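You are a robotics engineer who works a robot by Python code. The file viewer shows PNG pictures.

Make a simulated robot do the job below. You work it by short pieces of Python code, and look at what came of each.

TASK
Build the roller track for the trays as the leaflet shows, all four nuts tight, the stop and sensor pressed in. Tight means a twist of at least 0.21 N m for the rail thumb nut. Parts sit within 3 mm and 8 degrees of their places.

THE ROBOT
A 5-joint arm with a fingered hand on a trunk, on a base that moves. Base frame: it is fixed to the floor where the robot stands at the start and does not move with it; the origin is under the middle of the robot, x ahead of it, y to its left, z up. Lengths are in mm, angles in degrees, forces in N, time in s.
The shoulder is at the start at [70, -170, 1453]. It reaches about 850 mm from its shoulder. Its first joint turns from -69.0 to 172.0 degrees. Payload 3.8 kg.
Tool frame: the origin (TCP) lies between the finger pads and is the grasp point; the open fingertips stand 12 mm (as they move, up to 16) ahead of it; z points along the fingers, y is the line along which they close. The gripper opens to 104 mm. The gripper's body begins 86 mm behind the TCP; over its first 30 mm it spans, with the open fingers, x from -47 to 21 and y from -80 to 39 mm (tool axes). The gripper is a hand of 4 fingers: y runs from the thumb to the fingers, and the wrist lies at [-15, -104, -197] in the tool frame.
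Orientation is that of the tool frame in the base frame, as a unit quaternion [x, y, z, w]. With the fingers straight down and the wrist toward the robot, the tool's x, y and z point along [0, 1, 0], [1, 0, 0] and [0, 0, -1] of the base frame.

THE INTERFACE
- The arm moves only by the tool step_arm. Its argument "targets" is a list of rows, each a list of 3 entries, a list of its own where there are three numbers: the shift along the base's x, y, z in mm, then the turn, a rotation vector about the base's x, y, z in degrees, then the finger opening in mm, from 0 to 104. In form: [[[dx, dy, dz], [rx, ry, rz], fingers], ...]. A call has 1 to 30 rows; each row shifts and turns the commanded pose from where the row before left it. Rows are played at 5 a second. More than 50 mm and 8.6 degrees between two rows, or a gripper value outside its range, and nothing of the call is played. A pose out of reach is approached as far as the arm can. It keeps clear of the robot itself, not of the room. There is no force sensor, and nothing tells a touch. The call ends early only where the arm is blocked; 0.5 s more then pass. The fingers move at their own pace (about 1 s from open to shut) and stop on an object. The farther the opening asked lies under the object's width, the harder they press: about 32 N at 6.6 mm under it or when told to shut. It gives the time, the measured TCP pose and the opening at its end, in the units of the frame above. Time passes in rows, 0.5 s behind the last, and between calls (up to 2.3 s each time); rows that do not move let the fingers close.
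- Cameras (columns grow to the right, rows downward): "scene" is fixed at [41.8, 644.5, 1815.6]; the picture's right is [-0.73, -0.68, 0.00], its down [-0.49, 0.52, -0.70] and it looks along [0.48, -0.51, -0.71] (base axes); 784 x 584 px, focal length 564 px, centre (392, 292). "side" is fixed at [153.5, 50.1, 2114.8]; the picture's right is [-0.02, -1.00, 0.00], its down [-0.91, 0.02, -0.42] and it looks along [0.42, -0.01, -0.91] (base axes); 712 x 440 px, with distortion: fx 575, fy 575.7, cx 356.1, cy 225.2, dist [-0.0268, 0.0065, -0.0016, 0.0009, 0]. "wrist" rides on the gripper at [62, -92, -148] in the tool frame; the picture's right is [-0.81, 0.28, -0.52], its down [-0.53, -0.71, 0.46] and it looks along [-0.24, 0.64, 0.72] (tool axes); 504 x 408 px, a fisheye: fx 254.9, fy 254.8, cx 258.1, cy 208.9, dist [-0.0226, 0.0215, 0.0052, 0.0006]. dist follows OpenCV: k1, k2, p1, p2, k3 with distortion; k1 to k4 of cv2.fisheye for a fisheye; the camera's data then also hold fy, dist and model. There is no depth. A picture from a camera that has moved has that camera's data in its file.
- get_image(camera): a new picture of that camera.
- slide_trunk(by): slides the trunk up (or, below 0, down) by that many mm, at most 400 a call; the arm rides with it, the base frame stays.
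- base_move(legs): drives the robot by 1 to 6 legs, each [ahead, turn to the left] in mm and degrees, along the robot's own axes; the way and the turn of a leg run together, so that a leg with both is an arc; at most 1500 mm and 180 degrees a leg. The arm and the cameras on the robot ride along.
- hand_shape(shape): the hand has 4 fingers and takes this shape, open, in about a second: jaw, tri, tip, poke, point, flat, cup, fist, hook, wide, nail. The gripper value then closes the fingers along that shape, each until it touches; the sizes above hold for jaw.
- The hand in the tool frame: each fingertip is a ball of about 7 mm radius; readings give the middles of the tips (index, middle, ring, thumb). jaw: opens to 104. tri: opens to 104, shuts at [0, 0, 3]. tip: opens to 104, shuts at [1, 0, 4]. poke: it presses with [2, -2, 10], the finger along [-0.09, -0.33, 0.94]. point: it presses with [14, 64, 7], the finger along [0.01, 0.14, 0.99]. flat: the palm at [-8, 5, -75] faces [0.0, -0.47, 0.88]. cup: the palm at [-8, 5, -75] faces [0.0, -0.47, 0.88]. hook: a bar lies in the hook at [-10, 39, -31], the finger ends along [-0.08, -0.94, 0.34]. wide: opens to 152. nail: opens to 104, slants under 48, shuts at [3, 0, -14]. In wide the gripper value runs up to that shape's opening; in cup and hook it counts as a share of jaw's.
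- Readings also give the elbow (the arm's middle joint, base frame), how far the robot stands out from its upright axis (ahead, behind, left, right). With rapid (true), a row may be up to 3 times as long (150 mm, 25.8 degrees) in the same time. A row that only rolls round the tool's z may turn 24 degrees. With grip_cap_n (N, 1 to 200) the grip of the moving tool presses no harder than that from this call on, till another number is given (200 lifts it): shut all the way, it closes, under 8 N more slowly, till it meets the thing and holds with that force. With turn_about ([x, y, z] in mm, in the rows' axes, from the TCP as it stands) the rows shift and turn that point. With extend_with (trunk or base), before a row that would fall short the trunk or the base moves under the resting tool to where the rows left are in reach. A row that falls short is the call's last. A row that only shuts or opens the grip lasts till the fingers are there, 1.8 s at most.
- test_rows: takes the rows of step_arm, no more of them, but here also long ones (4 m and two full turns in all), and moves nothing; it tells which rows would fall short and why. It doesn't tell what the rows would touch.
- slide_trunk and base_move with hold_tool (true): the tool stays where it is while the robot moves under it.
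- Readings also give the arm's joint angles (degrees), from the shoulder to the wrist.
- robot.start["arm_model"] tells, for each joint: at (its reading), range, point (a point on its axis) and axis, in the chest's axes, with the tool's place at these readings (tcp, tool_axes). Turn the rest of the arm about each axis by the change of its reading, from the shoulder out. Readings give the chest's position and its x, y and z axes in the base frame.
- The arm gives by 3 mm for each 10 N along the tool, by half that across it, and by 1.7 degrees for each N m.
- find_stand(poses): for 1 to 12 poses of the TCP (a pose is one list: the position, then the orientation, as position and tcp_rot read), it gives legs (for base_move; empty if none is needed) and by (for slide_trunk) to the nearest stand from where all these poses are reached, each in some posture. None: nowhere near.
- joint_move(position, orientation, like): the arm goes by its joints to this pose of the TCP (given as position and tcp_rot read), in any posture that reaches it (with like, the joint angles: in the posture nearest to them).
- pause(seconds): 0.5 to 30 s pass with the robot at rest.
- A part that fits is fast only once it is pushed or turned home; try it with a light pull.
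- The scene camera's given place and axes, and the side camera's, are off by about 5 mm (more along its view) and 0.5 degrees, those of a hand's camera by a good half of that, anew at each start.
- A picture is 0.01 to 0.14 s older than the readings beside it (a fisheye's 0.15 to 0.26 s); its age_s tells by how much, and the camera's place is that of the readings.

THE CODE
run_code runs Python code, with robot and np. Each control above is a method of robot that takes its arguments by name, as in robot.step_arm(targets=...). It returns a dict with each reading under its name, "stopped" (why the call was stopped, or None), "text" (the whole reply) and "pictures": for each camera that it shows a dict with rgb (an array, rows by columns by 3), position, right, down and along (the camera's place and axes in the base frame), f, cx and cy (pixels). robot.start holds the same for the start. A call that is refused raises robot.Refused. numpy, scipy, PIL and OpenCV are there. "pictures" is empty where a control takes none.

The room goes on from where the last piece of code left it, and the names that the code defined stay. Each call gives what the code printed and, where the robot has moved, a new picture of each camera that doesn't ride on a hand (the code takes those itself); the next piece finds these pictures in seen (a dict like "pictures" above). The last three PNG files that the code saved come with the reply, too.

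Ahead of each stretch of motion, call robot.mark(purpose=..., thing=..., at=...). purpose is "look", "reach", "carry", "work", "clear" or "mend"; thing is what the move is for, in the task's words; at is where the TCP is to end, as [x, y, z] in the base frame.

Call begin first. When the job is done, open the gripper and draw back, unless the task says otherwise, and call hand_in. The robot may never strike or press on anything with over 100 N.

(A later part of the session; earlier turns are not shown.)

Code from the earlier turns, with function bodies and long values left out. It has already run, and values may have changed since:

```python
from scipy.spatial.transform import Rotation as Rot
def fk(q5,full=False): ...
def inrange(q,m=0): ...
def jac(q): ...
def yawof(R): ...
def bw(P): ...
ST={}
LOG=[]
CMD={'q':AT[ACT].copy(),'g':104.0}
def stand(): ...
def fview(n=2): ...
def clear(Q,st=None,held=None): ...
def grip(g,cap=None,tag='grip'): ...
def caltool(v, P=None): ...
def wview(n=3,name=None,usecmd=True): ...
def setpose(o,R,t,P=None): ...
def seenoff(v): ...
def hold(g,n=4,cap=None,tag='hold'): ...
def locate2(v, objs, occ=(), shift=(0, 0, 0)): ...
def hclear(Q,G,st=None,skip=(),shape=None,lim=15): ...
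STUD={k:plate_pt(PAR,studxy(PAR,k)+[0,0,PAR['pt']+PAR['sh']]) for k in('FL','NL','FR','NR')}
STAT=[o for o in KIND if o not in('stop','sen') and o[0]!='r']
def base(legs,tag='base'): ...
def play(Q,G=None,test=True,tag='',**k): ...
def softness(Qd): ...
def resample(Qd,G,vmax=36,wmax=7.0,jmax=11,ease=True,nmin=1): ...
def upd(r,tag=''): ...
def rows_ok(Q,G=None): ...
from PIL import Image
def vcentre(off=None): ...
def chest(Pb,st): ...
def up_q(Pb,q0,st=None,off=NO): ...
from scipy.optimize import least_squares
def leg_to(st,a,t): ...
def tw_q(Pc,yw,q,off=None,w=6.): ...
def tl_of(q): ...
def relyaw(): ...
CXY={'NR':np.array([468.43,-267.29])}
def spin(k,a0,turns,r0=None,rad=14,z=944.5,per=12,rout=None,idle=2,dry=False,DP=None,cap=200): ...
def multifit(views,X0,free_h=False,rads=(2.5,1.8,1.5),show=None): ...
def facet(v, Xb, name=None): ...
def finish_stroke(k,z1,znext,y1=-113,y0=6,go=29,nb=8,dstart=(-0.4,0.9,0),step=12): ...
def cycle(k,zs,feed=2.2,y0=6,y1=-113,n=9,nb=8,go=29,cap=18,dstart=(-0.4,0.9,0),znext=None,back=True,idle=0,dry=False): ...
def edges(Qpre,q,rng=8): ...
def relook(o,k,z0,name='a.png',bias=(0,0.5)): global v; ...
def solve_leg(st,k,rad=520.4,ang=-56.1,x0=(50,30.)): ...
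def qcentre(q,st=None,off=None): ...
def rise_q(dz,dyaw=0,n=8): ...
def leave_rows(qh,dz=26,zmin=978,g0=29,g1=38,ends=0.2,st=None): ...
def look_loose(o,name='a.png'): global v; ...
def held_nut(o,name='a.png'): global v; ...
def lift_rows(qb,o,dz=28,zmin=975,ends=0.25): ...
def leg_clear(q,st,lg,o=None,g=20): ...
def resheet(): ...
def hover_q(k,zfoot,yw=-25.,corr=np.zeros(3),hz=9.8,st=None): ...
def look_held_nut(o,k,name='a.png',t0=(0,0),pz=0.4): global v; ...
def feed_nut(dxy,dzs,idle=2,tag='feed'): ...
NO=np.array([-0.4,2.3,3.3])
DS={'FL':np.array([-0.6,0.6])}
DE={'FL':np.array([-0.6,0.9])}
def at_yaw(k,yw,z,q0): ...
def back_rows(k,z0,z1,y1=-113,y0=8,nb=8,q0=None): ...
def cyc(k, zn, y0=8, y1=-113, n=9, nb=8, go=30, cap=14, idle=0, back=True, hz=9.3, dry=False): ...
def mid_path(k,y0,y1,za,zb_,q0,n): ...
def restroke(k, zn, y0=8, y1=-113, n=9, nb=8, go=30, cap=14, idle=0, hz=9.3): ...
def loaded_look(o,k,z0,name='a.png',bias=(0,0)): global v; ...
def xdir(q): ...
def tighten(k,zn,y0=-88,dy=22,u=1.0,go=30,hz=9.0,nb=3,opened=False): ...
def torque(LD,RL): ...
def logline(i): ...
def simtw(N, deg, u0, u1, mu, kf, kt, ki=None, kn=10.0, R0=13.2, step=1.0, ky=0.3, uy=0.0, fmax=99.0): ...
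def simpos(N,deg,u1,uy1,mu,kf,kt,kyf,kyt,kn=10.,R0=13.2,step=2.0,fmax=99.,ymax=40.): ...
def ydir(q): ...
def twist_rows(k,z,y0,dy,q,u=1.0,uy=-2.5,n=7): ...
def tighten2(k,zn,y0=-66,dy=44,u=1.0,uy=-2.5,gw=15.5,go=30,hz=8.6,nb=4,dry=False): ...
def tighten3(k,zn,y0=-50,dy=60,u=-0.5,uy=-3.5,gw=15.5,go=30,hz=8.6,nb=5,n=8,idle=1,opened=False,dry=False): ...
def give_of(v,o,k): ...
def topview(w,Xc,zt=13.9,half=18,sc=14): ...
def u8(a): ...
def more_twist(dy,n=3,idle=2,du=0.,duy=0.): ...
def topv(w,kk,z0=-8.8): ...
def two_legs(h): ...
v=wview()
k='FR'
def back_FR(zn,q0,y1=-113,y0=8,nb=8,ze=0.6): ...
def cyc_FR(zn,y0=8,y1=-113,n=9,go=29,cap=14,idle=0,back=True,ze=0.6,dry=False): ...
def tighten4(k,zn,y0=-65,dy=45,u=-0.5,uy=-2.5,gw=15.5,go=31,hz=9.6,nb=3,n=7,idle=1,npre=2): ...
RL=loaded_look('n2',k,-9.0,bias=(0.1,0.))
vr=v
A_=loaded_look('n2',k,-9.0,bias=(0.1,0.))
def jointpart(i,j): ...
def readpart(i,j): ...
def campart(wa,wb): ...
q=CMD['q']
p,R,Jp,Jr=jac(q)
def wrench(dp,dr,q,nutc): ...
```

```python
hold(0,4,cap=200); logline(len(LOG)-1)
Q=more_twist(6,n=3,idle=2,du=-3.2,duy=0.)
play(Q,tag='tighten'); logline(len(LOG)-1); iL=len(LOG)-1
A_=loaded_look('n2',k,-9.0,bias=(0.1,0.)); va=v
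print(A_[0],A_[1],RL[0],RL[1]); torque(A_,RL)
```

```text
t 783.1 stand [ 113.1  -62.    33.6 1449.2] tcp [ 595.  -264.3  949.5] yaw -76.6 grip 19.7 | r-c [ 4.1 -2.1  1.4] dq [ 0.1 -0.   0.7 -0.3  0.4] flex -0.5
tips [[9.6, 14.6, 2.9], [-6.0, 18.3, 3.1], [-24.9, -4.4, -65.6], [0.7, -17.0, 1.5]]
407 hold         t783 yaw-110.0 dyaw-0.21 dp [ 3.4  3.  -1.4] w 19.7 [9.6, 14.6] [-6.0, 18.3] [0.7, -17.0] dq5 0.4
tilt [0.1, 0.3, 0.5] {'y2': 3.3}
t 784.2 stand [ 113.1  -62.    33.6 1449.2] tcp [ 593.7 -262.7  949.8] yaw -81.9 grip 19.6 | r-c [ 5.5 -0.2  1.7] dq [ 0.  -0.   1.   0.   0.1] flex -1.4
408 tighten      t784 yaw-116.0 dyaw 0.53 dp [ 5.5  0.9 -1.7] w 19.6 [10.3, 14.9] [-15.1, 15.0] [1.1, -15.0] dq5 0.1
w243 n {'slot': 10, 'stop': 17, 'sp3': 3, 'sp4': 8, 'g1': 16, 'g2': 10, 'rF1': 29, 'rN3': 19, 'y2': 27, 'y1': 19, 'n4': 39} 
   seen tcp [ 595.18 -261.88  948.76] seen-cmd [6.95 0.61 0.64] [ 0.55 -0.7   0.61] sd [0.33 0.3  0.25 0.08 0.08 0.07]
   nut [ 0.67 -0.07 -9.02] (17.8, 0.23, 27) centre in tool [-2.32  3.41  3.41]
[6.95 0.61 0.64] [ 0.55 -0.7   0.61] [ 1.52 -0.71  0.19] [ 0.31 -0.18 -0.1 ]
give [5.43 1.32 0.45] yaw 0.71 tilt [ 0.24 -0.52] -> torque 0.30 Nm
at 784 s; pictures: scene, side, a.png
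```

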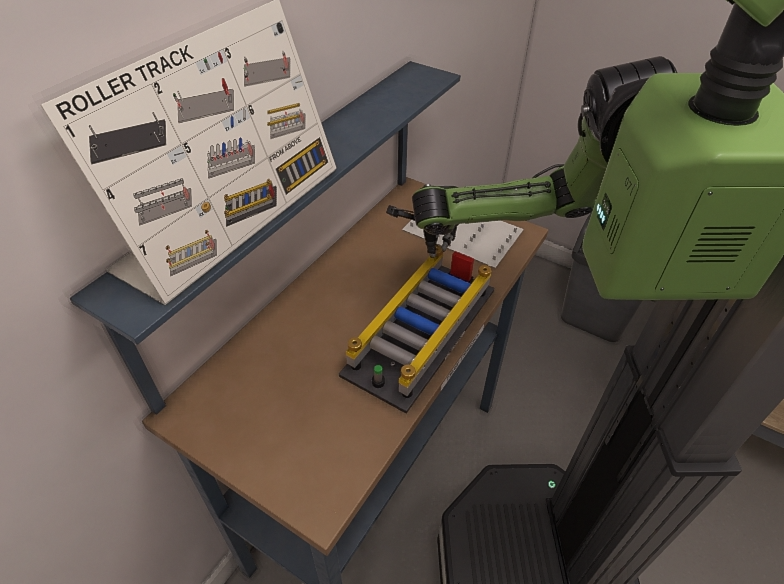

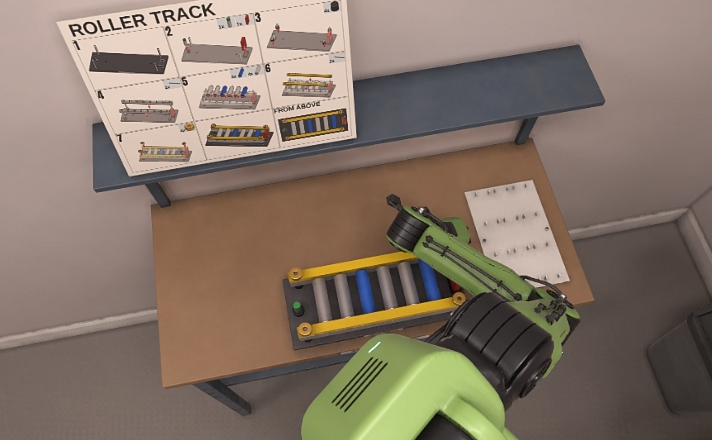

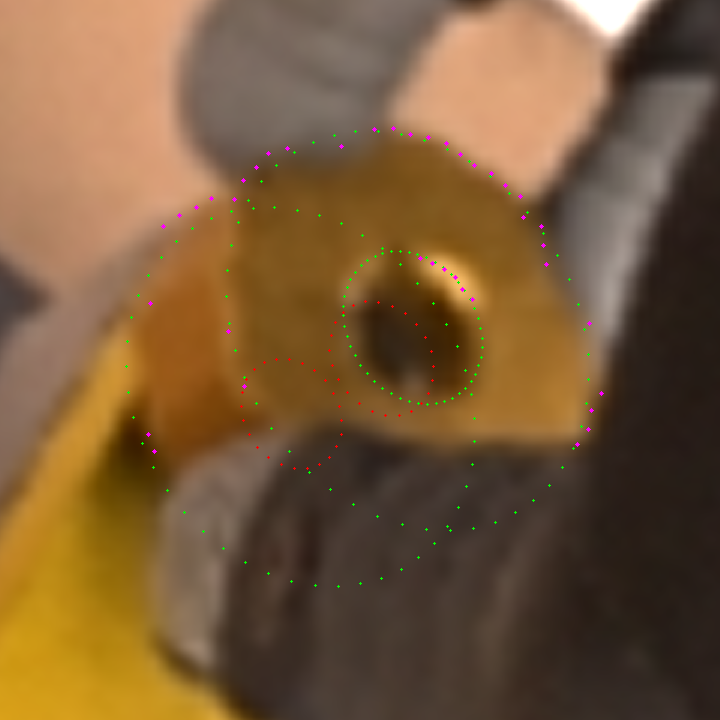

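```python
r=robot.pause(seconds=0.5); upd(r,'pause'); logline(len(LOG)-1); iM=len(LOG)-1
B_=loaded_look('n2',k,-9.0,bias=(0.1,0.)); vb=v
robot.mark(purpose='clear',thing='rail thumb nut',at=bw(np.r_[STUD[k][:2],949.]).round(1).tolist())
grip(36); logline(len(LOG)-1); iR=len(LOG)-1
RL2=loaded_look('n2',k,-9.0,bias=(0.1,0.)); vr2=v
for i,w in ((iL,va),(iM,vb)):
    for part in (jointpart(i,iR),readpart(i,iR),campart(w,vr2)): print(part[0].round(1),part[1].round(2),wrench(part[0],part[1],LOG[i][1]['q'],(-2.4,1.3,3))[:2])
Image.fromarray(np.hstack([topv(w,'FR') for w in ('w239',vr,vr2)])).save('a.png')
```

```text
409 pause        t785 yaw-116.0 dyaw 0.08 dp [ 3.6  2.2 -2. ] w 20.1 [9.8, 16.8] [-10.4, 15.6] [4.9, -16.3] dq5 0.3
w244 n {'slot': 8, 'stop': 16, 'sp4': 9, 'g1': 16, 'g2': 8, 'rF1': 28, 'rN3': 19, 'y2': 27, 'y1': 19, 'n4': 42} 
   seen tcp [ 595.12 -261.92  949.06] seen-cmd [6.89 0.57 0.94] [ 0.51 -0.63  0.36] sd [0.33 0.31 0.25 0.09 0.08 0.07]
   nut [ 0.86 -0.04 -8.98] (20.2, 0.32, 16) centre in tool [-2.05  3.37  3.68]
t 786.2 stand [ 113.1  -62.    33.6 1449.2] tcp [ 589.9 -263.4  948.4] yaw -82.8 grip 38.5 | r-c [ 1.6 -0.9  0.3] dq [ 0.  -0.3  0.9 -0.7  0.5] flex 0.1
tips [[8.9, 25.1, 4.5], [-8.9, 25.0, 4.3], [-24.8, -6.9, -55.8], [1.4, -25.7, 1.6]]
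410 grip         t786 yaw-116.0 dyaw-0.39 dp [ 1.5  1.1 -0.3] w 38.5 [8.9, 25.1] [-8.9, 25.0] [1.4, -25.7] dq5 0.5
w245 n {'stop': 11, 'sp3': 5, 'sp4': 7, 'g1': 15, 'g2': 9, 'rF1': 28, 'rN3': 19, 'y2': 28, 'y1': 19, 'n4': 41} 
   seen tcp [ 590.65 -262.54  949.18] seen-cmd [ 2.43 -0.04  1.06] [ 0.36 -0.36 -0.25] sd [0.34 0.31 0.24 0.09 0.08 0.07]
   nut [ 1.18  0.03 -8.39] (20.8, 0.16, 45) centre in tool [2.85 3.33 3.26]
[ 3.6  0.1 -1.1] [ 0.12  0.45 -0.81] (array([24.,  1., -4.]), array([ 0.04,  0.21, -0.45]))
[ 4.  -0.2 -1.4] [-0.01  0.11 -0.92] (array([27., -1., -5.]), array([-0.  , -0.  , -0.51]))
[ 4.6 -0.1  0.5] [ 0.14  0.36 -0.85] (array([31., -1.,  2.]), array([ 0.03,  0.13, -0.47]))
[ 1.5  0.5 -0.5] [ 0.02  0.23 -0.47] (array([10.,  3., -2.]), array([ 0.02,  0.11, -0.26]))
[ 2.1  1.1 -1.7] [ 0.1   0.13 -0.47] (array([14.,  7., -5.]), array([ 0.01,  0.06, -0.25]))
[ 4.5 -0.   0.2] [ 0.11  0.28 -0.6 ] (array([30., -0.,  1.]), array([ 0.02,  0.08, -0.32]))
at 786 s; pictures: scene, side, a.png
```

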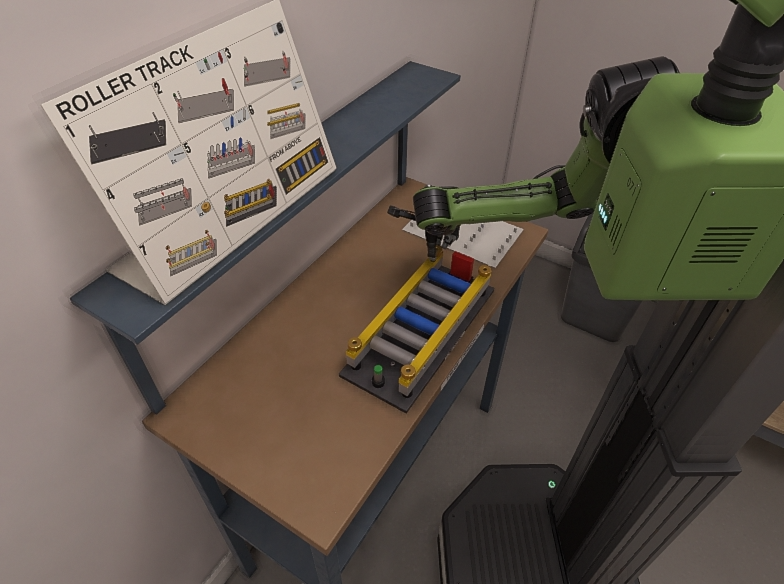

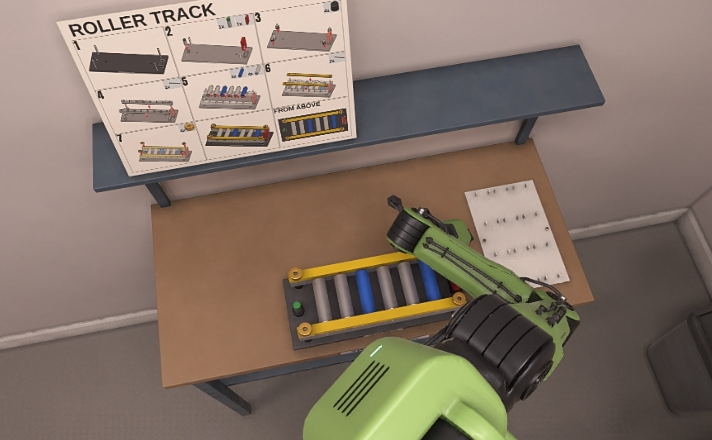

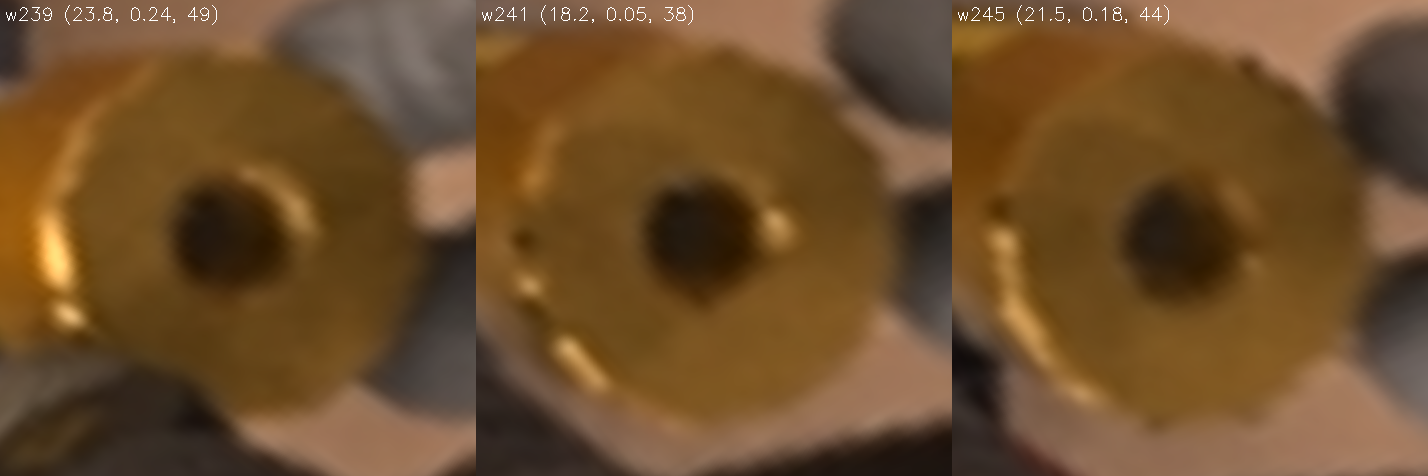

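```python
setpose('n2',np.eye(3),np.r_[STUD['FR'][:2],944.84-8.8]); STAT.append('n2') if 'n2' not in STAT else None
st=stand(); Pc=chest(np.r_[STUD['FL'][:2],945.5],st); print(Pc,np.hypot(*Pc[:2]),np.degrees(np.arctan2(Pc[1],Pc[0])))
for q0 in ([-16,9,101,-49,14.],[0,0,100,-60,0.],[5,5,110,-90,20.]):
    try:
        qu=up_q(np.r_[STUD['FL'][:2],945.5],np.array(q0)); yu=yawof(fk(qu)[1]); print(qu.round(1),round(yu,1))
    except Exception as e: print('no',e)
out=[]
for d in (-1,1):
    q=qu
    for dy in np.arange(0,31,5):
        q=tw_q(Pc,yu+d*dy,q); out.append((round(yu+d*dy),round(float(tl_of(q)),1),q.round(0).tolist(),inrange(q,1)))
for o in sorted(out): print(o)
```

```text
[ 469.96 -159.9  -503.73] 496.4147699892408 -18.790279736029664
[ -3.    0.7 106.5 -66.5   1.2] -0.9
[ -3.    0.7 106.5 -66.5   1.2] -0.9
[ -3.    0.7 106.5 -66.5   1.2] -0.9
(-31, 18.3, [-2.0, 3.0, 106.0, -73.0, 37.0], True)
(-26, 15.6, [-2.0, 3.0, 106.0, -71.0, 31.0], True)
(-21, 12.7, [-3.0, 2.0, 106.0, -70.0, 25.0], True)
(-16, 9.7, [-3.0, 2.0, 107.0, -68.0, 20.0], True)
(-11, 6.5, [-3.0, 2.0, 107.0, -67.0, 14.0], True)
(-6, 3.3, [-3.0, 1.0, 107.0, -67.0, 7.0], True)
(-1, 0.0, [-3.0, 1.0, 107.0, -67.0, 1.0], True)
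(-1, 0.0, [-3.0, 1.0, 107.0, -67.0, 1.0], True)
(4, 3.3, [-3.0, 0.0, 107.0, -67.0, -5.0], True)
(9, 6.5, [-3.0, -0.0, 106.0, -67.0, -11.0], True)
(14, 9.6, [-2.0, -1.0, 106.0, -69.0, -17.0], True)
(19, 12.6, [-1.0, -1.0, 106.0, -70.0, -23.0], True)
(24, 15.3, [-0.0, -2.0, 105.0, -72.0, -29.0], True)
(29, 18.0, [1.0, -2.0, 105.0, -74.0, -34.0], True)
at 786 s; pictures: none, as the robot has not moved
```

```python
st=stand(); lg=solve_leg(st,'FL',x0=(-30,37)); s2=leg_to(st,*lg); print(lg,s2)
Q1=rise_q(36,dyaw=22); print(rows_ok(Q1[[1,3,5,8]],np.full(4,36.)),[round(float(tl_of(q)),1) for q in Q1],hclear(Q1,36,lim=20))
print(leg_clear(Q1[-1],st,lg,g=36),qcentre(Q1[-1],s2)-STUD['FL'])
```

```text
[-30.81  39.38] [  95.03  -86.16   72.94 1449.23]
every row is in reach [0.5, 0.5, 0.5, 0.6, 0.8, 1.0, 1.2, 1.5, 1.9] {'stFR': 11.4, 'n2': 1.9, 'y2': 3.3, 'g1': 16.6, 'rF1': 11.1}
{'stFR': 33.1, 'n2': 25.0, 'y2': 38.6, 'n3': 25.6, 'stFL': 34.3} [-2.16 -6.22 36.  ]
at 786 s; pictures: scene, side
```

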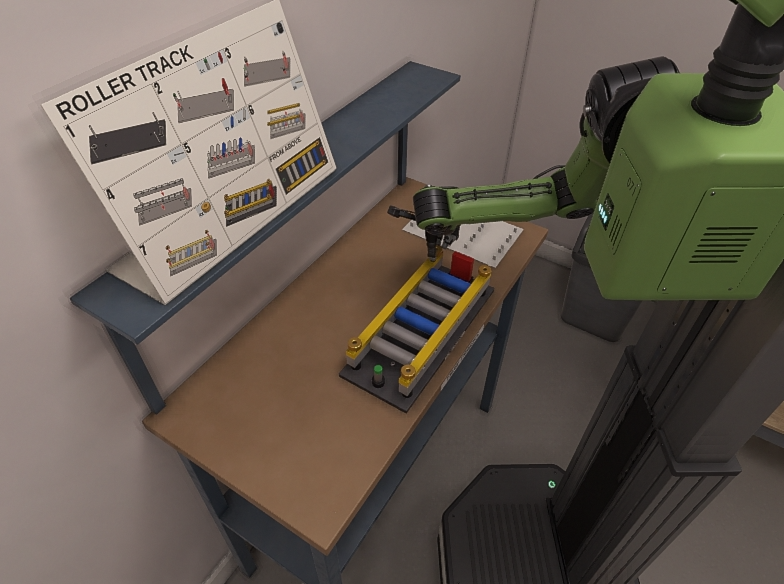

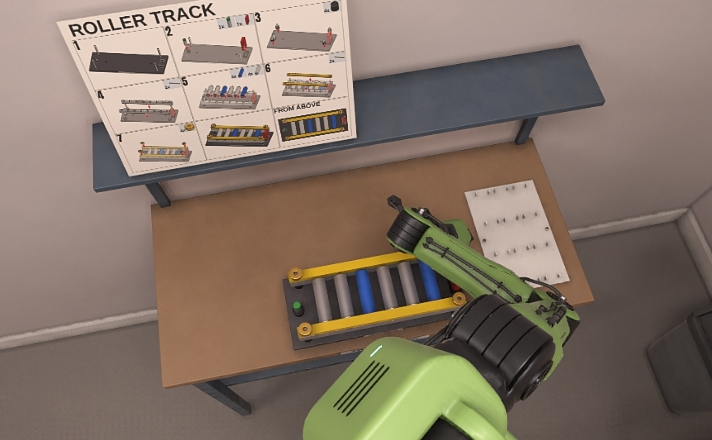

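```python
robot.mark(purpose='clear',thing='rail thumb nut',at=bw(qcentre(Q1[-1])+[0,0,3]).round(1).tolist())
play(Q1[[1,3,5,8]],np.full(4,36.),tag='rise')
robot.mark(purpose='reach',thing='rail thumb nut',at=bw(np.r_[STUD['FL'][:2],948.]).round(1).tolist())
base([[float(round(lg[0],1)),float(round(lg[1],2))]])
resheet()
r=None; k='FL'
v=wview(); fview(); locate2(v,STAT); dp,dR=seenoff(v); print(vcentre(NO)-STUD[k],relyaw(),chest(np.r_[STUD[k][:2],946],stand()))
```

```text
t 787.4 stand [ 113.   -62.1   33.6 1449.2] tcp [ 588.8 -264.5  985.7] yaw -60.8 grip 38.5 | r-c [ 1.5 -1.9  1.6] dq [ 0.  -0.1  0.9 -0.6  0.6] flex 0.5
sync [-4.   2.5  7.2] off sheet [2.1 4.3 7.2]
t 789.7 stand [  97.7  -92.6   72.9 1444. ] tcp [588.3  55.  986.2] yaw -21.7 grip 38.5 | r-c [ 0.3 -1.4  0.2] dq [ 0.1 -0.2  0.8 -0.8  0.6] flex 0.2
chest shifted [2.1 4.3 7.2] stand [  94.2  -89.3   72.9 1451.2]
w246 n {'sock': 28, 'sen': 33, 'stop': 3, 'sp1': 6, 'sp2': 10, 'g1': 15, 'g2': 5, 'rF1': 12, 'rN1': 23, 'rF2': 27, 'rN2': 35, 'rF3': 26, 'rN3': 15, 'y2': 15, 'y1': 23, 'n3': 40, 'n4': 9, 'n1': 6} 
   seen tcp [588.35  58.08 985.27] seen-cmd [ 0.3   1.67 -0.76] [ 0.5   0.07 -0.16] sd [0.21 0.29 0.22 0.07 0.04 0.04]
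[-2.95 -9.45 37.97] -94.00926486915192 [ 293.57 -431.75 -505.2 ]
at 790 s; pictures: scene, side
```

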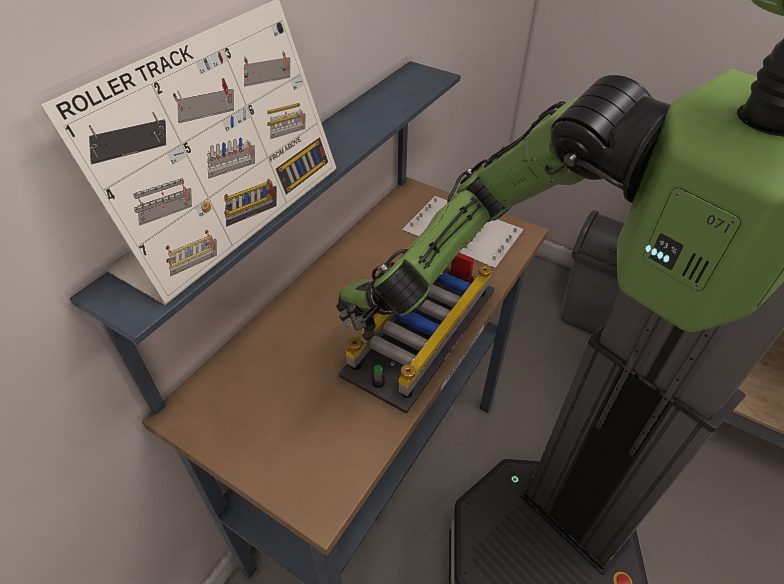

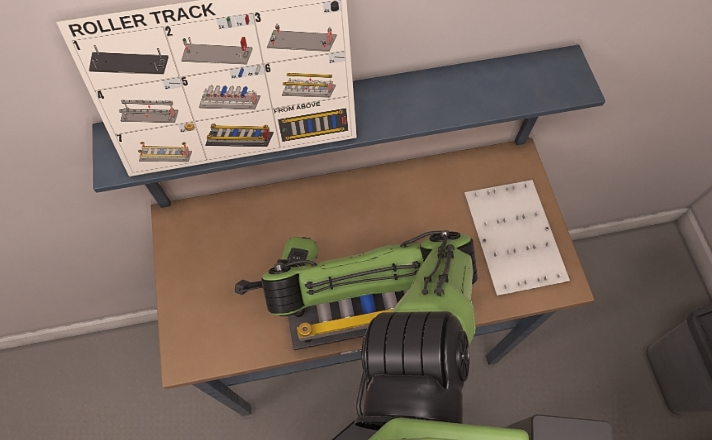

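```python
CXY[k]=STUD[k][:2]+[0.15,0.4]-dp[:2]; DS[k]=np.zeros(2); DE[k]=np.zeros(2); zg=STUD[k][2]-8.9+9.9
c0=vcentre(NO); y0=relyaw(); q=CMD['q']; Q=[]; T_=np.r_[CXY[k],zg]
for w,z_ in ((0.55,-9),(0.95,-19),(1,-28),(1,-34),(1,None)):
    P=np.r_[c0[:2]*(1-w)+T_[:2]*w, zg-0.15 if z_ is None else c0[2]+z_]; q=tw_q(chest(P,stand()),y0+(-88-y0)*w,q); Q.append(q)
Q=np.array(Q+[q,q]); G=np.array([36,36,36,36,32,32,32.]); print(hclear(Q,G,lim=10),[round(float(tl_of(q)),1) for q in Q])
play(Q,G,tag='round n3'); logline(len(LOG)-1)
RL=loaded_look('n3',k,-8.9,bias=(0.15,0.4)); vr=v
```

```text
{'n3': 2.3, 'y2': 6.5} [1.0, 0.2, 0.5, 0.9, 1.1, 1.1, 1.1]
t 791.6 stand [  94.3  -89.1   72.9 1451.2] tcp [590.4  64.  949.6] yaw -15.8 grip 31.6 | r-c [-0.5 -0.3  0.6] dq [-0.1 -0.2  1.  -0.7  0.8] flex -0.1
413 round n3     t792 yaw -88.0 dyaw-0.72 dp [-0.4 -0.6 -0.6] w 31.6 [9.3, 23.6] [-7.5, 23.9] [-0.7, -26.0] dq5 0.8
w247 n {'sock': 29, 'scL': 5, 'sen': 33, 'sp1': 6, 'sp2': 12, 'g1': 12, 'g2': 4, 'rF1': 3, 'rN1': 20, 'rF2': 31, 'rN2': 28, 'rF3': 17, 'rN3': 14, 'y2': 12, 'y1': 11, 'n3': 29} 
   seen tcp [590.8   65.04 948.84] seen-cmd [-0.1   0.72 -0.19] [ 0.78  0.07 -0.63] sd [0.19 0.26 0.24 0.08 0.05 0.04]
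   nut [ 0.07  0.51 -8.16] (9.2, 0.22, 44) centre in tool [0.7  2.32 2.62]
at 792 s; pictures: scene, side, a.png
```

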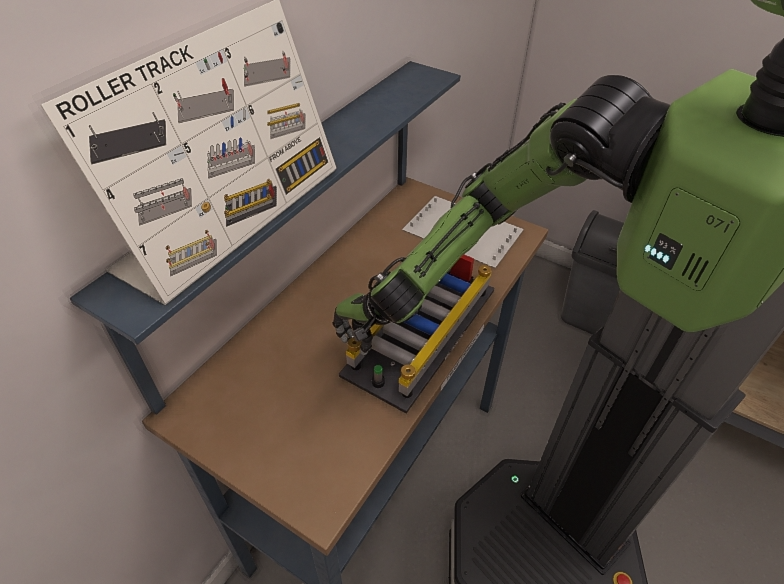

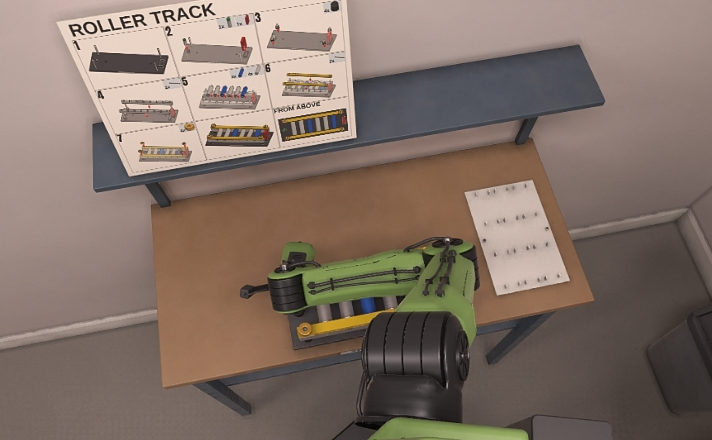

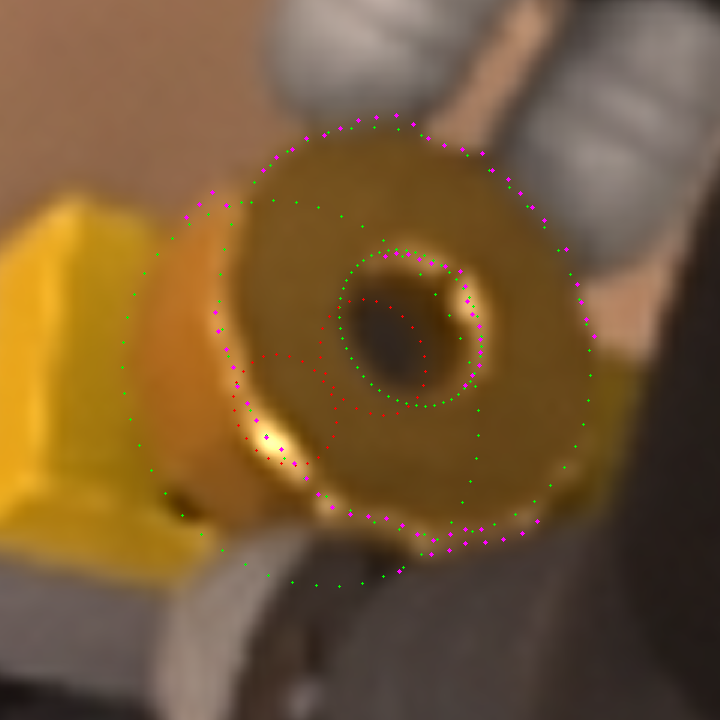

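```python
robot.mark(purpose='work',thing='rail thumb nut',at=bw(np.r_[STUD[k][:2],948.]).round(1).tolist())
q=CMD['q']; Qt=twist_rows(k,zg,-88,18,q,u=0.8,uy=-1.5,n=3)
Q=np.vstack([q,q,q,Qt]+[Qt[-1]]*4); G=np.r_[np.full(7,15.5),np.zeros(3)]
play(Q,G,tag='wedge',rapid=True,grip_cap_n=200); logline(len(LOG)-1)
f=np.array(ST['fingertips'])
if f[0,1]<f[1,1]-0.5:
    Q=more_twist(7,n=3,idle=2,du=-3.2,duy=0.)
    play(Q,tag='tighten'); logline(len(LOG)-1)
iL=len(LOG)-1
A_=loaded_look('n3',k,-8.9,bias=(0.15,0.4)); va=v; torque(A_,RL)
```

```text
t 794.7 stand [  94.3  -89.1   72.9 1451.2] tcp [589.9  65.2 947.7] yaw -33.2 grip 16.6 | r-c [-0.6 -1.2 -1.3] dq [-0.3 -0.1  1.2 -0.4  0.7] flex -0.2
414 wedge        t795 yaw-106.0 dyaw-0.14 dp [-1.3  0.2  1.3] w 16.6 [7.8, 18.1] [-11.0, 15.9] [-4.4, -15.8] dq5 0.7
w248 n {'plate': 14, 'sock': 29, 'scL': 6, 'sen': 32, 'sp1': 12, 'sp2': 11, 'g1': 11, 'g2': 14, 'rN1': 18, 'rF2': 19, 'rN2': 12, 'rF3': 5, 'y2': 12, 'y1': 15, 'n3': 13, 'n1': 8} 
   seen tcp [591.29  66.52 948.3 ] seen-cmd [ 0.81  0.11 -0.72] [ 0.77 -0.25 -0.06] sd [0.26 0.28 0.23 0.08 0.06 0.05]
   nut [ 0.39  0.4  -8.36] (10.4, 0.08, 37) centre in tool [-0.07  2.71  2.27]
give [ 0.91 -0.61 -0.53] yaw 0.57 tilt [-0.   -0.32] -> torque 0.33 Nm
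at 795 s; pictures: scene, side, a.png
```

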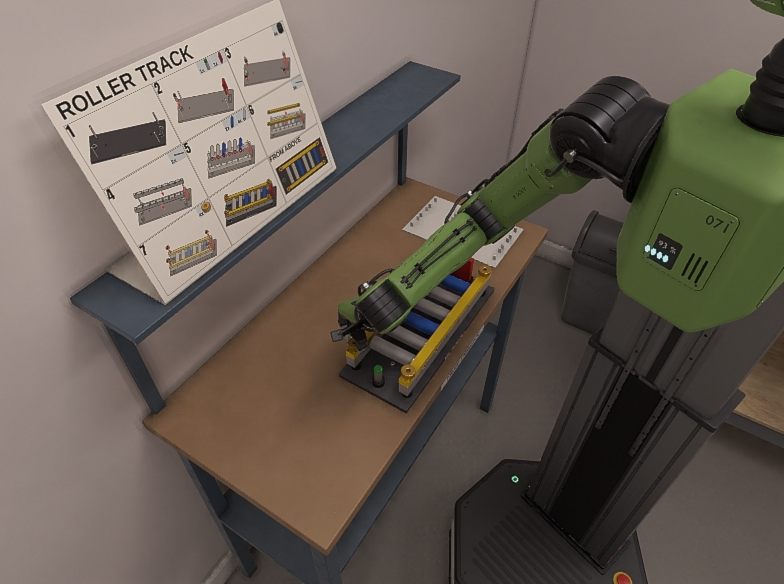

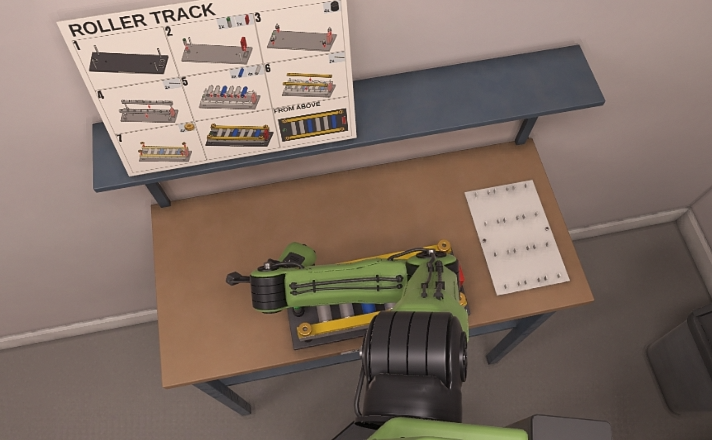

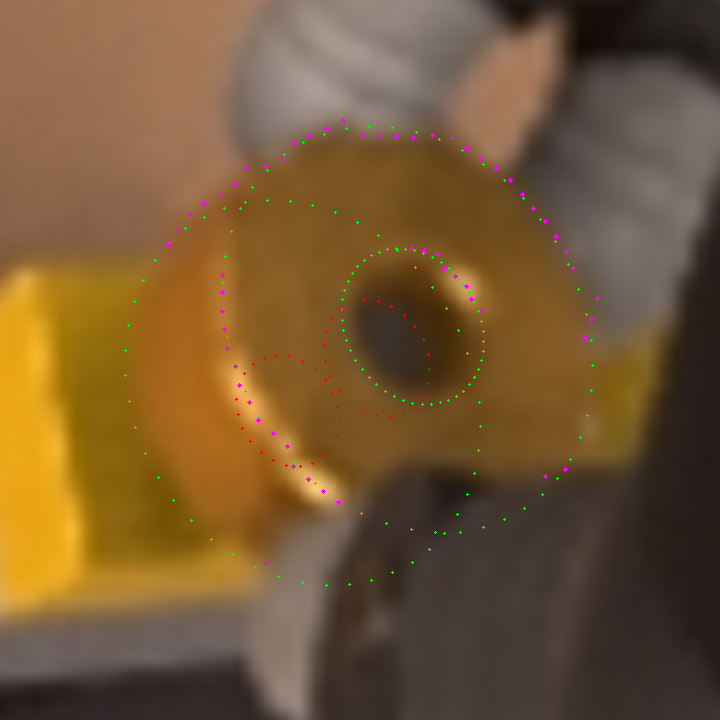

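```python
Q=more_twist(7,n=2,idle=2,du=0.,duy=0.)
play(Q,tag='tighten'); logline(len(LOG)-1); iM=len(LOG)-1
B_=loaded_look('n3',k,-8.9,bias=(0.15,0.4)); vb=v
print(B_[0],B_[1])
```

```text
tilt [0.8, 0.5] {'y2': 4.5}
t 795.6 stand [  94.2  -89.2   72.9 1451.2] tcp [590.3  65.6 947.7] yaw -40.1 grip 16.5 | r-c [-0.6 -1.1 -1.3] dq [-0.3 -0.1  1.2 -0.4  0.4] flex 0.1
415 tighten      t796 yaw-113.0 dyaw-0.02 dp [-0.9  0.1  1.3] w 16.5 [7.8, 18.1] [-9.1, 15.8] [-5.6, -15.0] dq5 0.4
w249 n {'plate': 14, 'sock': 30, 'scL': 6, 'sen': 33, 'sp1': 15, 'sp2': 11, 'g1': 12, 'g2': 15, 'rN1': 17, 'rF2': 17, 'rN2': 6, 'y2': 12, 'y1': 18, 'n3': 15, 'n1': 17} 
   seen tcp [591.65  66.45 948.28] seen-cmd [ 0.8  -0.25 -0.71] [ 0.81 -0.17  0.34] sd [0.25 0.28 0.23 0.08 0.06 0.05]
   nut [ 0.34  0.38 -8.18] (6.0, 0.15, 31) centre in tool [0.01 2.33 2.09]
[ 0.8  -0.25 -0.71] [ 0.81 -0.17  0.34]
at 796 s; pictures: scene, side, a.png
```

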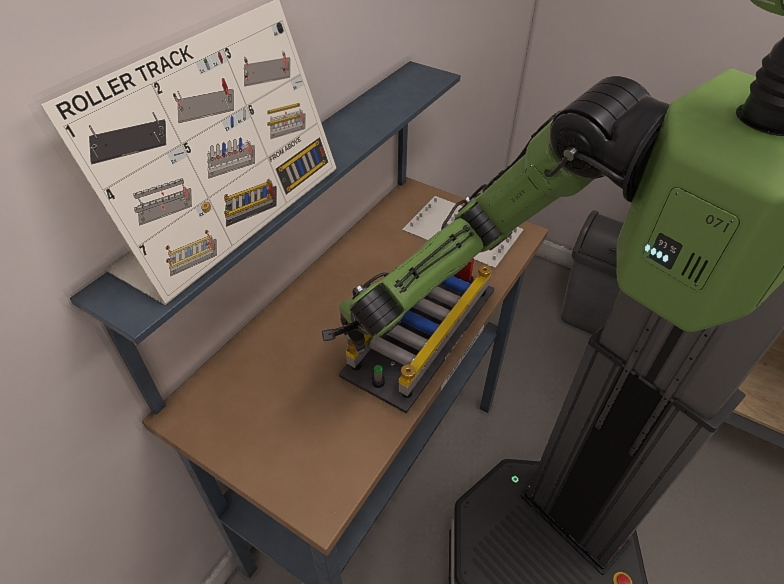

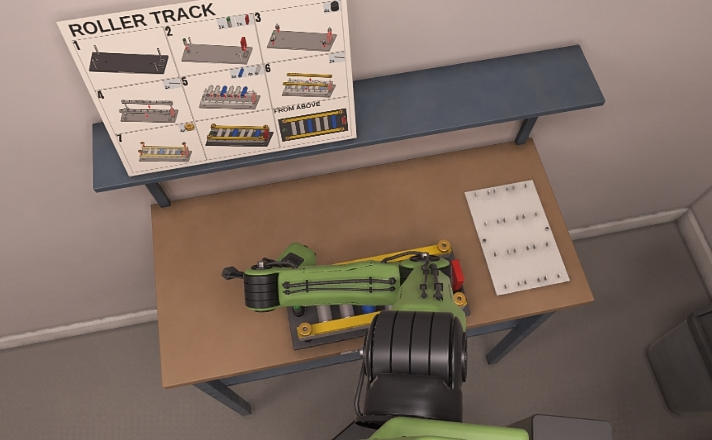

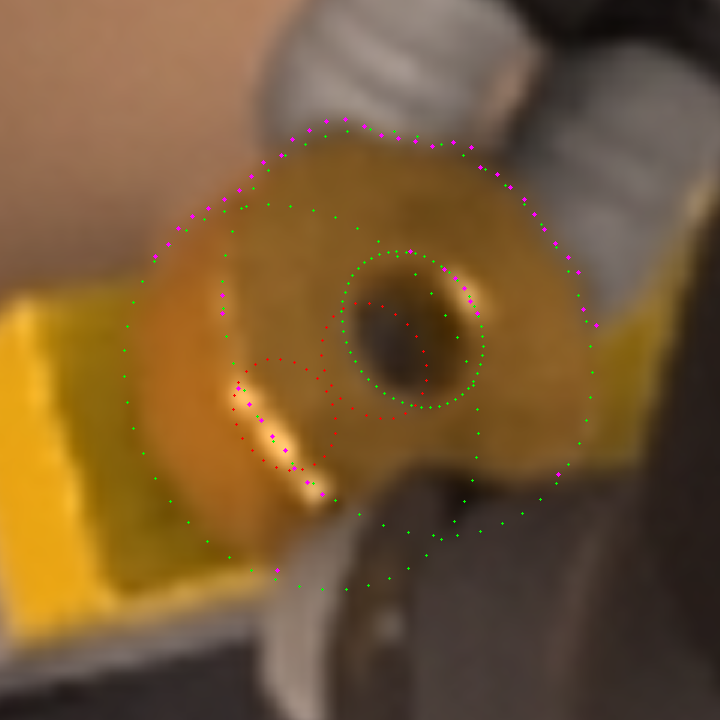

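```python
robot.mark(purpose='clear',thing='rail thumb nut',at=bw(np.r_[STUD[k][:2],949.]).round(1).tolist())
grip(36); logline(len(LOG)-1); iR=len(LOG)-1
RL2=loaded_look('n3',k,-8.9,bias=(0.15,0.4)); vr2=v; print(RL2[0],RL2[1])
for part in (jointpart(iM,iR),readpart(iM,iR),campart(vb,vr2)): print(part[0].round(1),part[1].round(2),wrench(part[0],part[1],LOG[iM][1]['q'],(-0.5,1.0,3))[:2])
Image.fromarray(np.hstack([topv(w,'FL') for w in (vr,vr2)])).save('a.png')
```

```text
t 797.7 stand [  94.1  -88.8   72.9 1451.2] tcp [590.5  66.  949.9] yaw -40.6 grip 36.8 | r-c [-0.4 -0.7  0.9] dq [ 0.  -0.2  0.9 -0.7  0.7] flex -0.2
tips [[9.2, 24.5, 4.0], [-8.6, 25.1, 3.8], [-25.5, -7.6, -55.1], [-0.6, -26.5, 2.4]]
416 grip         t798 yaw-113.0 dyaw-0.52 dp [-0.8  0.3 -0.9] w 36.8 [9.2, 24.5] [-8.6, 25.1] [-0.6, -26.5] dq5 0.7
w250 n {'plate': 14, 'sock': 30, 'scL': 5, 'sen': 33, 'sp1': 14, 'sp2': 11, 'g1': 12, 'g2': 16, 'rN1': 17, 'rF2': 18, 'rN2': 4, 'y2': 12, 'y1': 18, 'n3': 22, 'n1': 21} 
   seen tcp [590.85  68.18 949.09] seen-cmd [-0.    1.48  0.1 ] [ 0.9  -0.15 -0.38] sd [0.24 0.27 0.23 0.08 0.05 0.05]
   nut [ 0.28  0.48 -7.78] (6.1, 0.11, 29) centre in tool [-0.72  3.97  2.46]
[-0.    1.48  0.1 ] [ 0.9  -0.15 -0.38]
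[-0.4 -0.1 -0.1] [ 0.06  0.01 -0.58] (array([-3., -1., -0.]), array([ 0.  ,  0.02, -0.35]))
[-0.4  0.1  2.2] [ 0.04  0.15 -0.51] (array([-3.,  1.,  7.]), array([ 0.02,  0.1 , -0.3 ]))
[-0.8  1.7  0.8] [-0.07 -0.07 -0.73] (array([-5., 12.,  3.]), array([-0.  , -0.03, -0.43]))
at 798 s; pictures: scene, side, a.png
```

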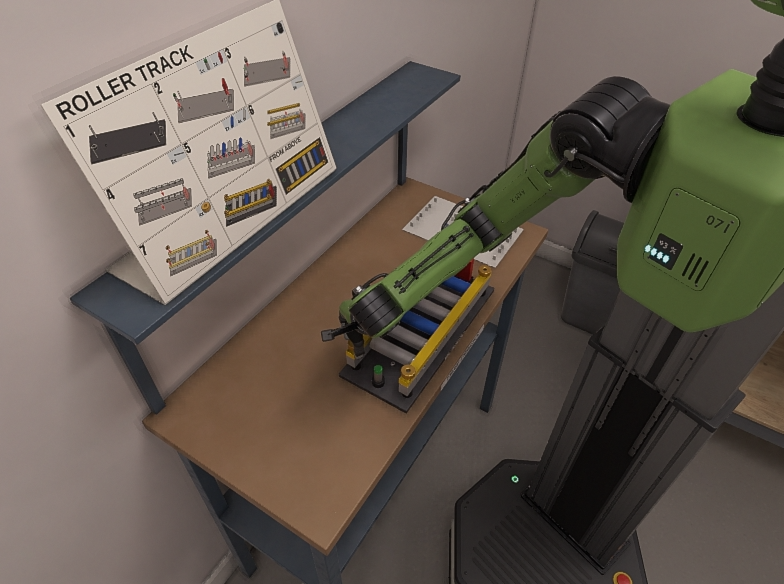

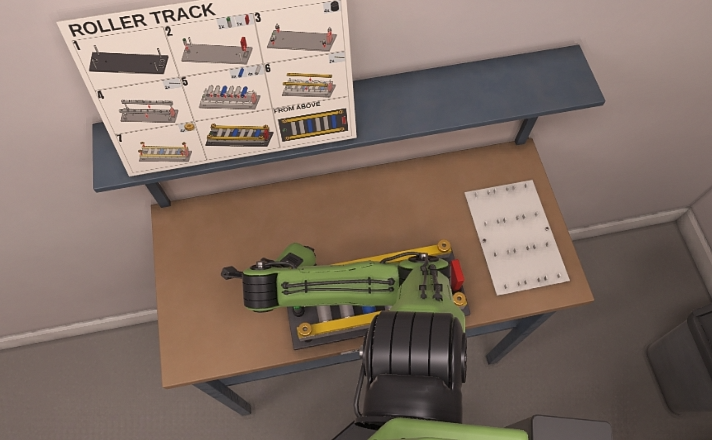

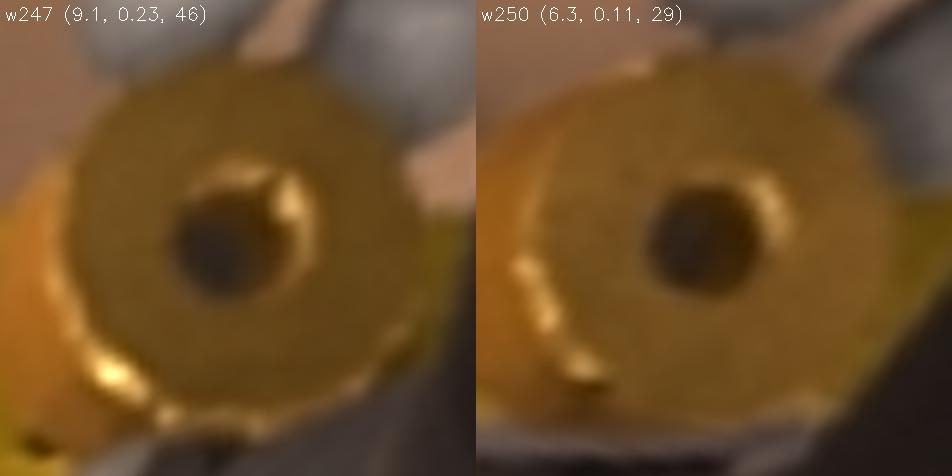

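```python
Q1=rise_q(30,dyaw=4); st=stand()
qe=Q1[-1]
for t in np.linspace(0,1,8)[1:]:
    P=qcentre(Q1[-1])*(1-t)+np.array([445,-20,1090.])*t; qe=tw_q(chest(P,st),-109+20*t,qe,w=0.3)
print(qe.round(1),qcentre(qe).round(),tl_of(qe),yawof(fk(qe)[1]),inrange(qe,3))
Q2=np.array([Q1[-1]+(qe-Q1[-1])*t for t in np.linspace(0,1,30)])
Q,G=resample(Q2,np.linspace(42,80,len(Q2)))
Q=np.vstack([Q1[[2,5,8]],Q]); G=np.r_[36,36,40,G]
print([qcentre(q).round().tolist() for q in Q]); print(hclear(Q[2:],G[2:],lim=30),clear(Q),rows_ok(Q,G),softness(Q2).min())
```

```text
[ -37.8   38.8  158.3 -127.6  112.5] [ 445.  -20. 1090.] 4.377629323475821 -90.23574571227684 False
[[592.0, 65.0, 953.0], [592.0, 65.0, 964.0], [592.0, 65.0, 976.0], [578.0, 59.0, 985.0], [550.0, 46.0, 1004.0], [523.0, 31.0, 1023.0], [497.0, 16.0, 1044.0], [472.0, -0.0, 1065.0], [453.0, -14.0, 1082.0], [445.0, -20.0, 1090.0]]
{'n3': 21.6} {} would fall short: row 5, 6, 7, 8, 9, 10 (row 5: joint 4 at its end (1 is at the shoulder); short by 26.0 mm and 2.0 degrees; no clear posture reaches the last pose from here; with extend_with the robot looks for a place from which the rows are in reach) 0.6903020580549414
at 798 s; pictures: scene, side
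```

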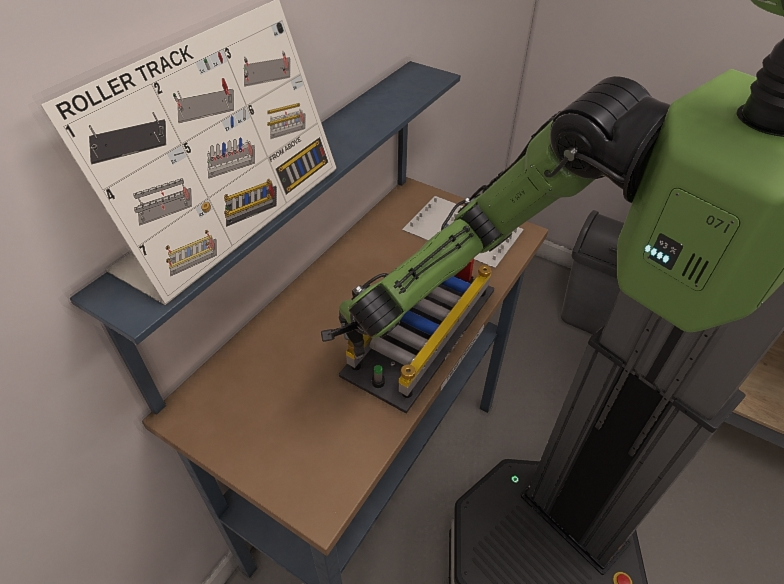

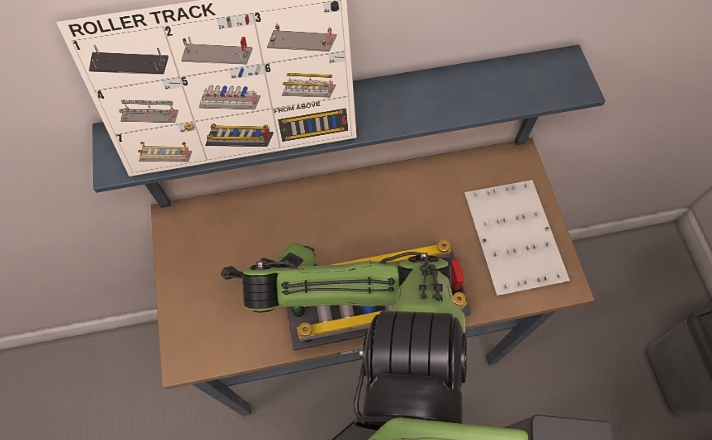

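```python
qe=tw_q(chest(np.array([470,235,1020.]),st),-62,Q1[-1],w=0.08); print(qe.round(1),qcentre(qe).round(),tl_of(qe),yawof(fk(qe)[1]),inrange(qe,3))
Q2=np.array([Q1[-1]+(qe-Q1[-1])*t for t in np.linspace(0,1,30)])
Q,G=resample(Q2,np.linspace(42,80,len(Q2)))
Q=np.vstack([Q1[[2,5,8]],Q]); G=np.r_[36,36,40,G]
print([qcentre(q).round().tolist() for q in Q]); print(hclear(Q[2:],G[2:],lim=30),clear(Q),rows_ok(Q,G),softness(Q2).min())
```

```text
[  26.2    9.2   81.2 -143.6  167.3] [ 470.  235. 1020.] 0.8076344209395401 -173.8852426037155 False
[[592.0, 65.0, 953.0], [592.0, 65.0, 964.0], [592.0, 65.0, 976.0], [591.0, 70.0, 974.0], [586.0, 81.0, 971.0], [580.0, 93.0, 968.0], [572.0, 107.0, 967.0], [562.0, 123.0, 967.0], [549.0, 141.0, 970.0], [534.0, 161.0, 975.0], [516.0, 184.0, 984.0], [494.0, 209.0, 999.0], [477.0, 227.0, 1013.0], [470.0, 235.0, 1020.0]]
{'stFL': 14.7, 'n3': 7.8, 'y2': 24.3} {} would fall short: row 5, 6, 7, 8, 9, 10, 11, 12, 13, 14 (row 5: joint 4 at its end (1 is at the shoulder); short by 7.0 mm and 4.0 degrees; no clear posture reaches the last pose from here; with extend_with the robot looks for a place from which the rows are in reach) 1.231407467869974
at 798 s; pictures: scene, side
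```

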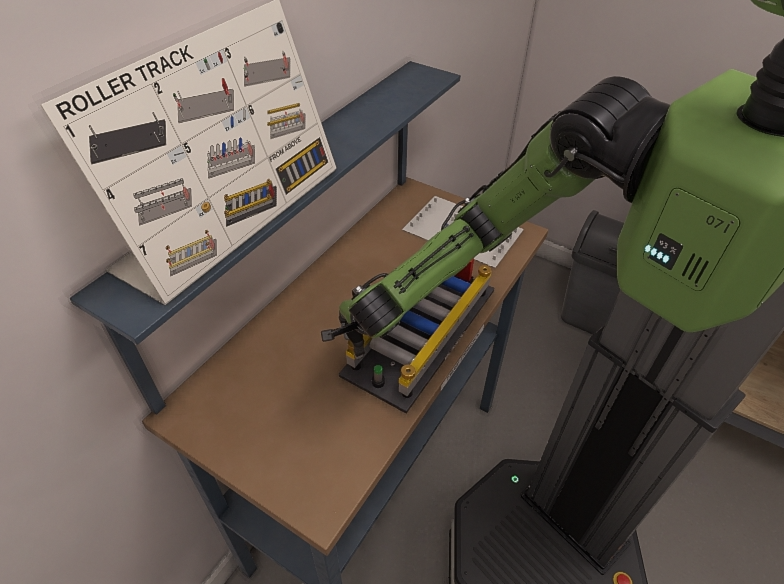

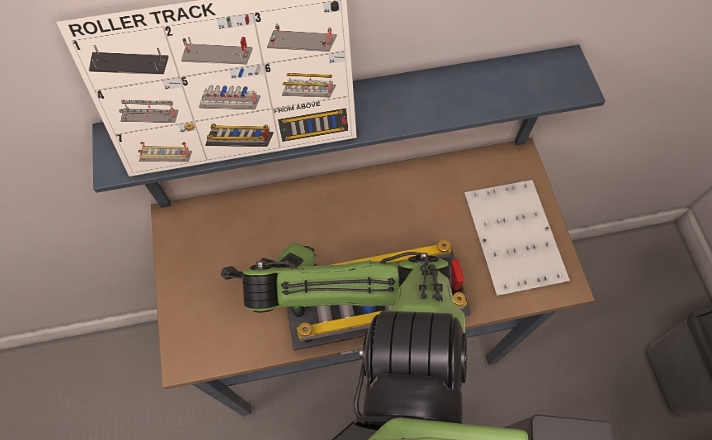

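```python
qa=Q1[-1]; print(qa.round(1))
Pe=np.array([470,200,1040.])
r_=least_squares(lambda q: np.r_[qcentre(q)-Pe,0.35*(q-qa)],np.clip(qa,[-60,-10,0,-105,-100],[100,90,118,60,105]),bounds=([-60,-10,0,-106,-100],[100,90,119,60,106]))
qe=r_.x; print(qe.round(1),qcentre(qe).round(),tl_of(qe),yawof(fk(qe)[1]),inrange(qe,3))
Q2=np.array([qa+(qe-qa)*t for t in np.linspace(0,1,30)])
Q,G=resample(Q2,np.linspace(42,80,len(Q2)))
Q=np.vstack([Q1[[2,5,8]],Q]); G=np.r_[36,36,40,G]
print([qcentre(q).round().tolist() for q in Q]); print(hclear(Q[2:],G[2:],lim=30),clear(Q),rows_ok(Q,G),softness(Q2).min())
```

```text
[ -13.6   35.7  112.  -112.5  113.2]
[   0.4   18.9  119.  -106.    50.2] [ 481.  215. 1017.] 14.204255685548873 -49.06278382324949 True
[[592.0, 65.0, 953.0], [592.0, 65.0, 964.0], [592.0, 65.0, 976.0], [586.0, 73.0, 975.0], [573.0, 90.0, 976.0], [560.0, 106.0, 977.0], [548.0, 122.0, 980.0], [536.0, 138.0, 983.0], [524.0, 153.0, 988.0], [513.0, 169.0, 994.0], [502.0, 184.0, 1000.0], [492.0, 198.0, 1007.0], [484.0, 210.0, 1014.0], [481.0, 215.0, 1017.0]]
{'stFL': 22.2, 'n3': 17.0} {} every row is in reach 1.231407467869974
at 798 s; pictures: scene, side
```

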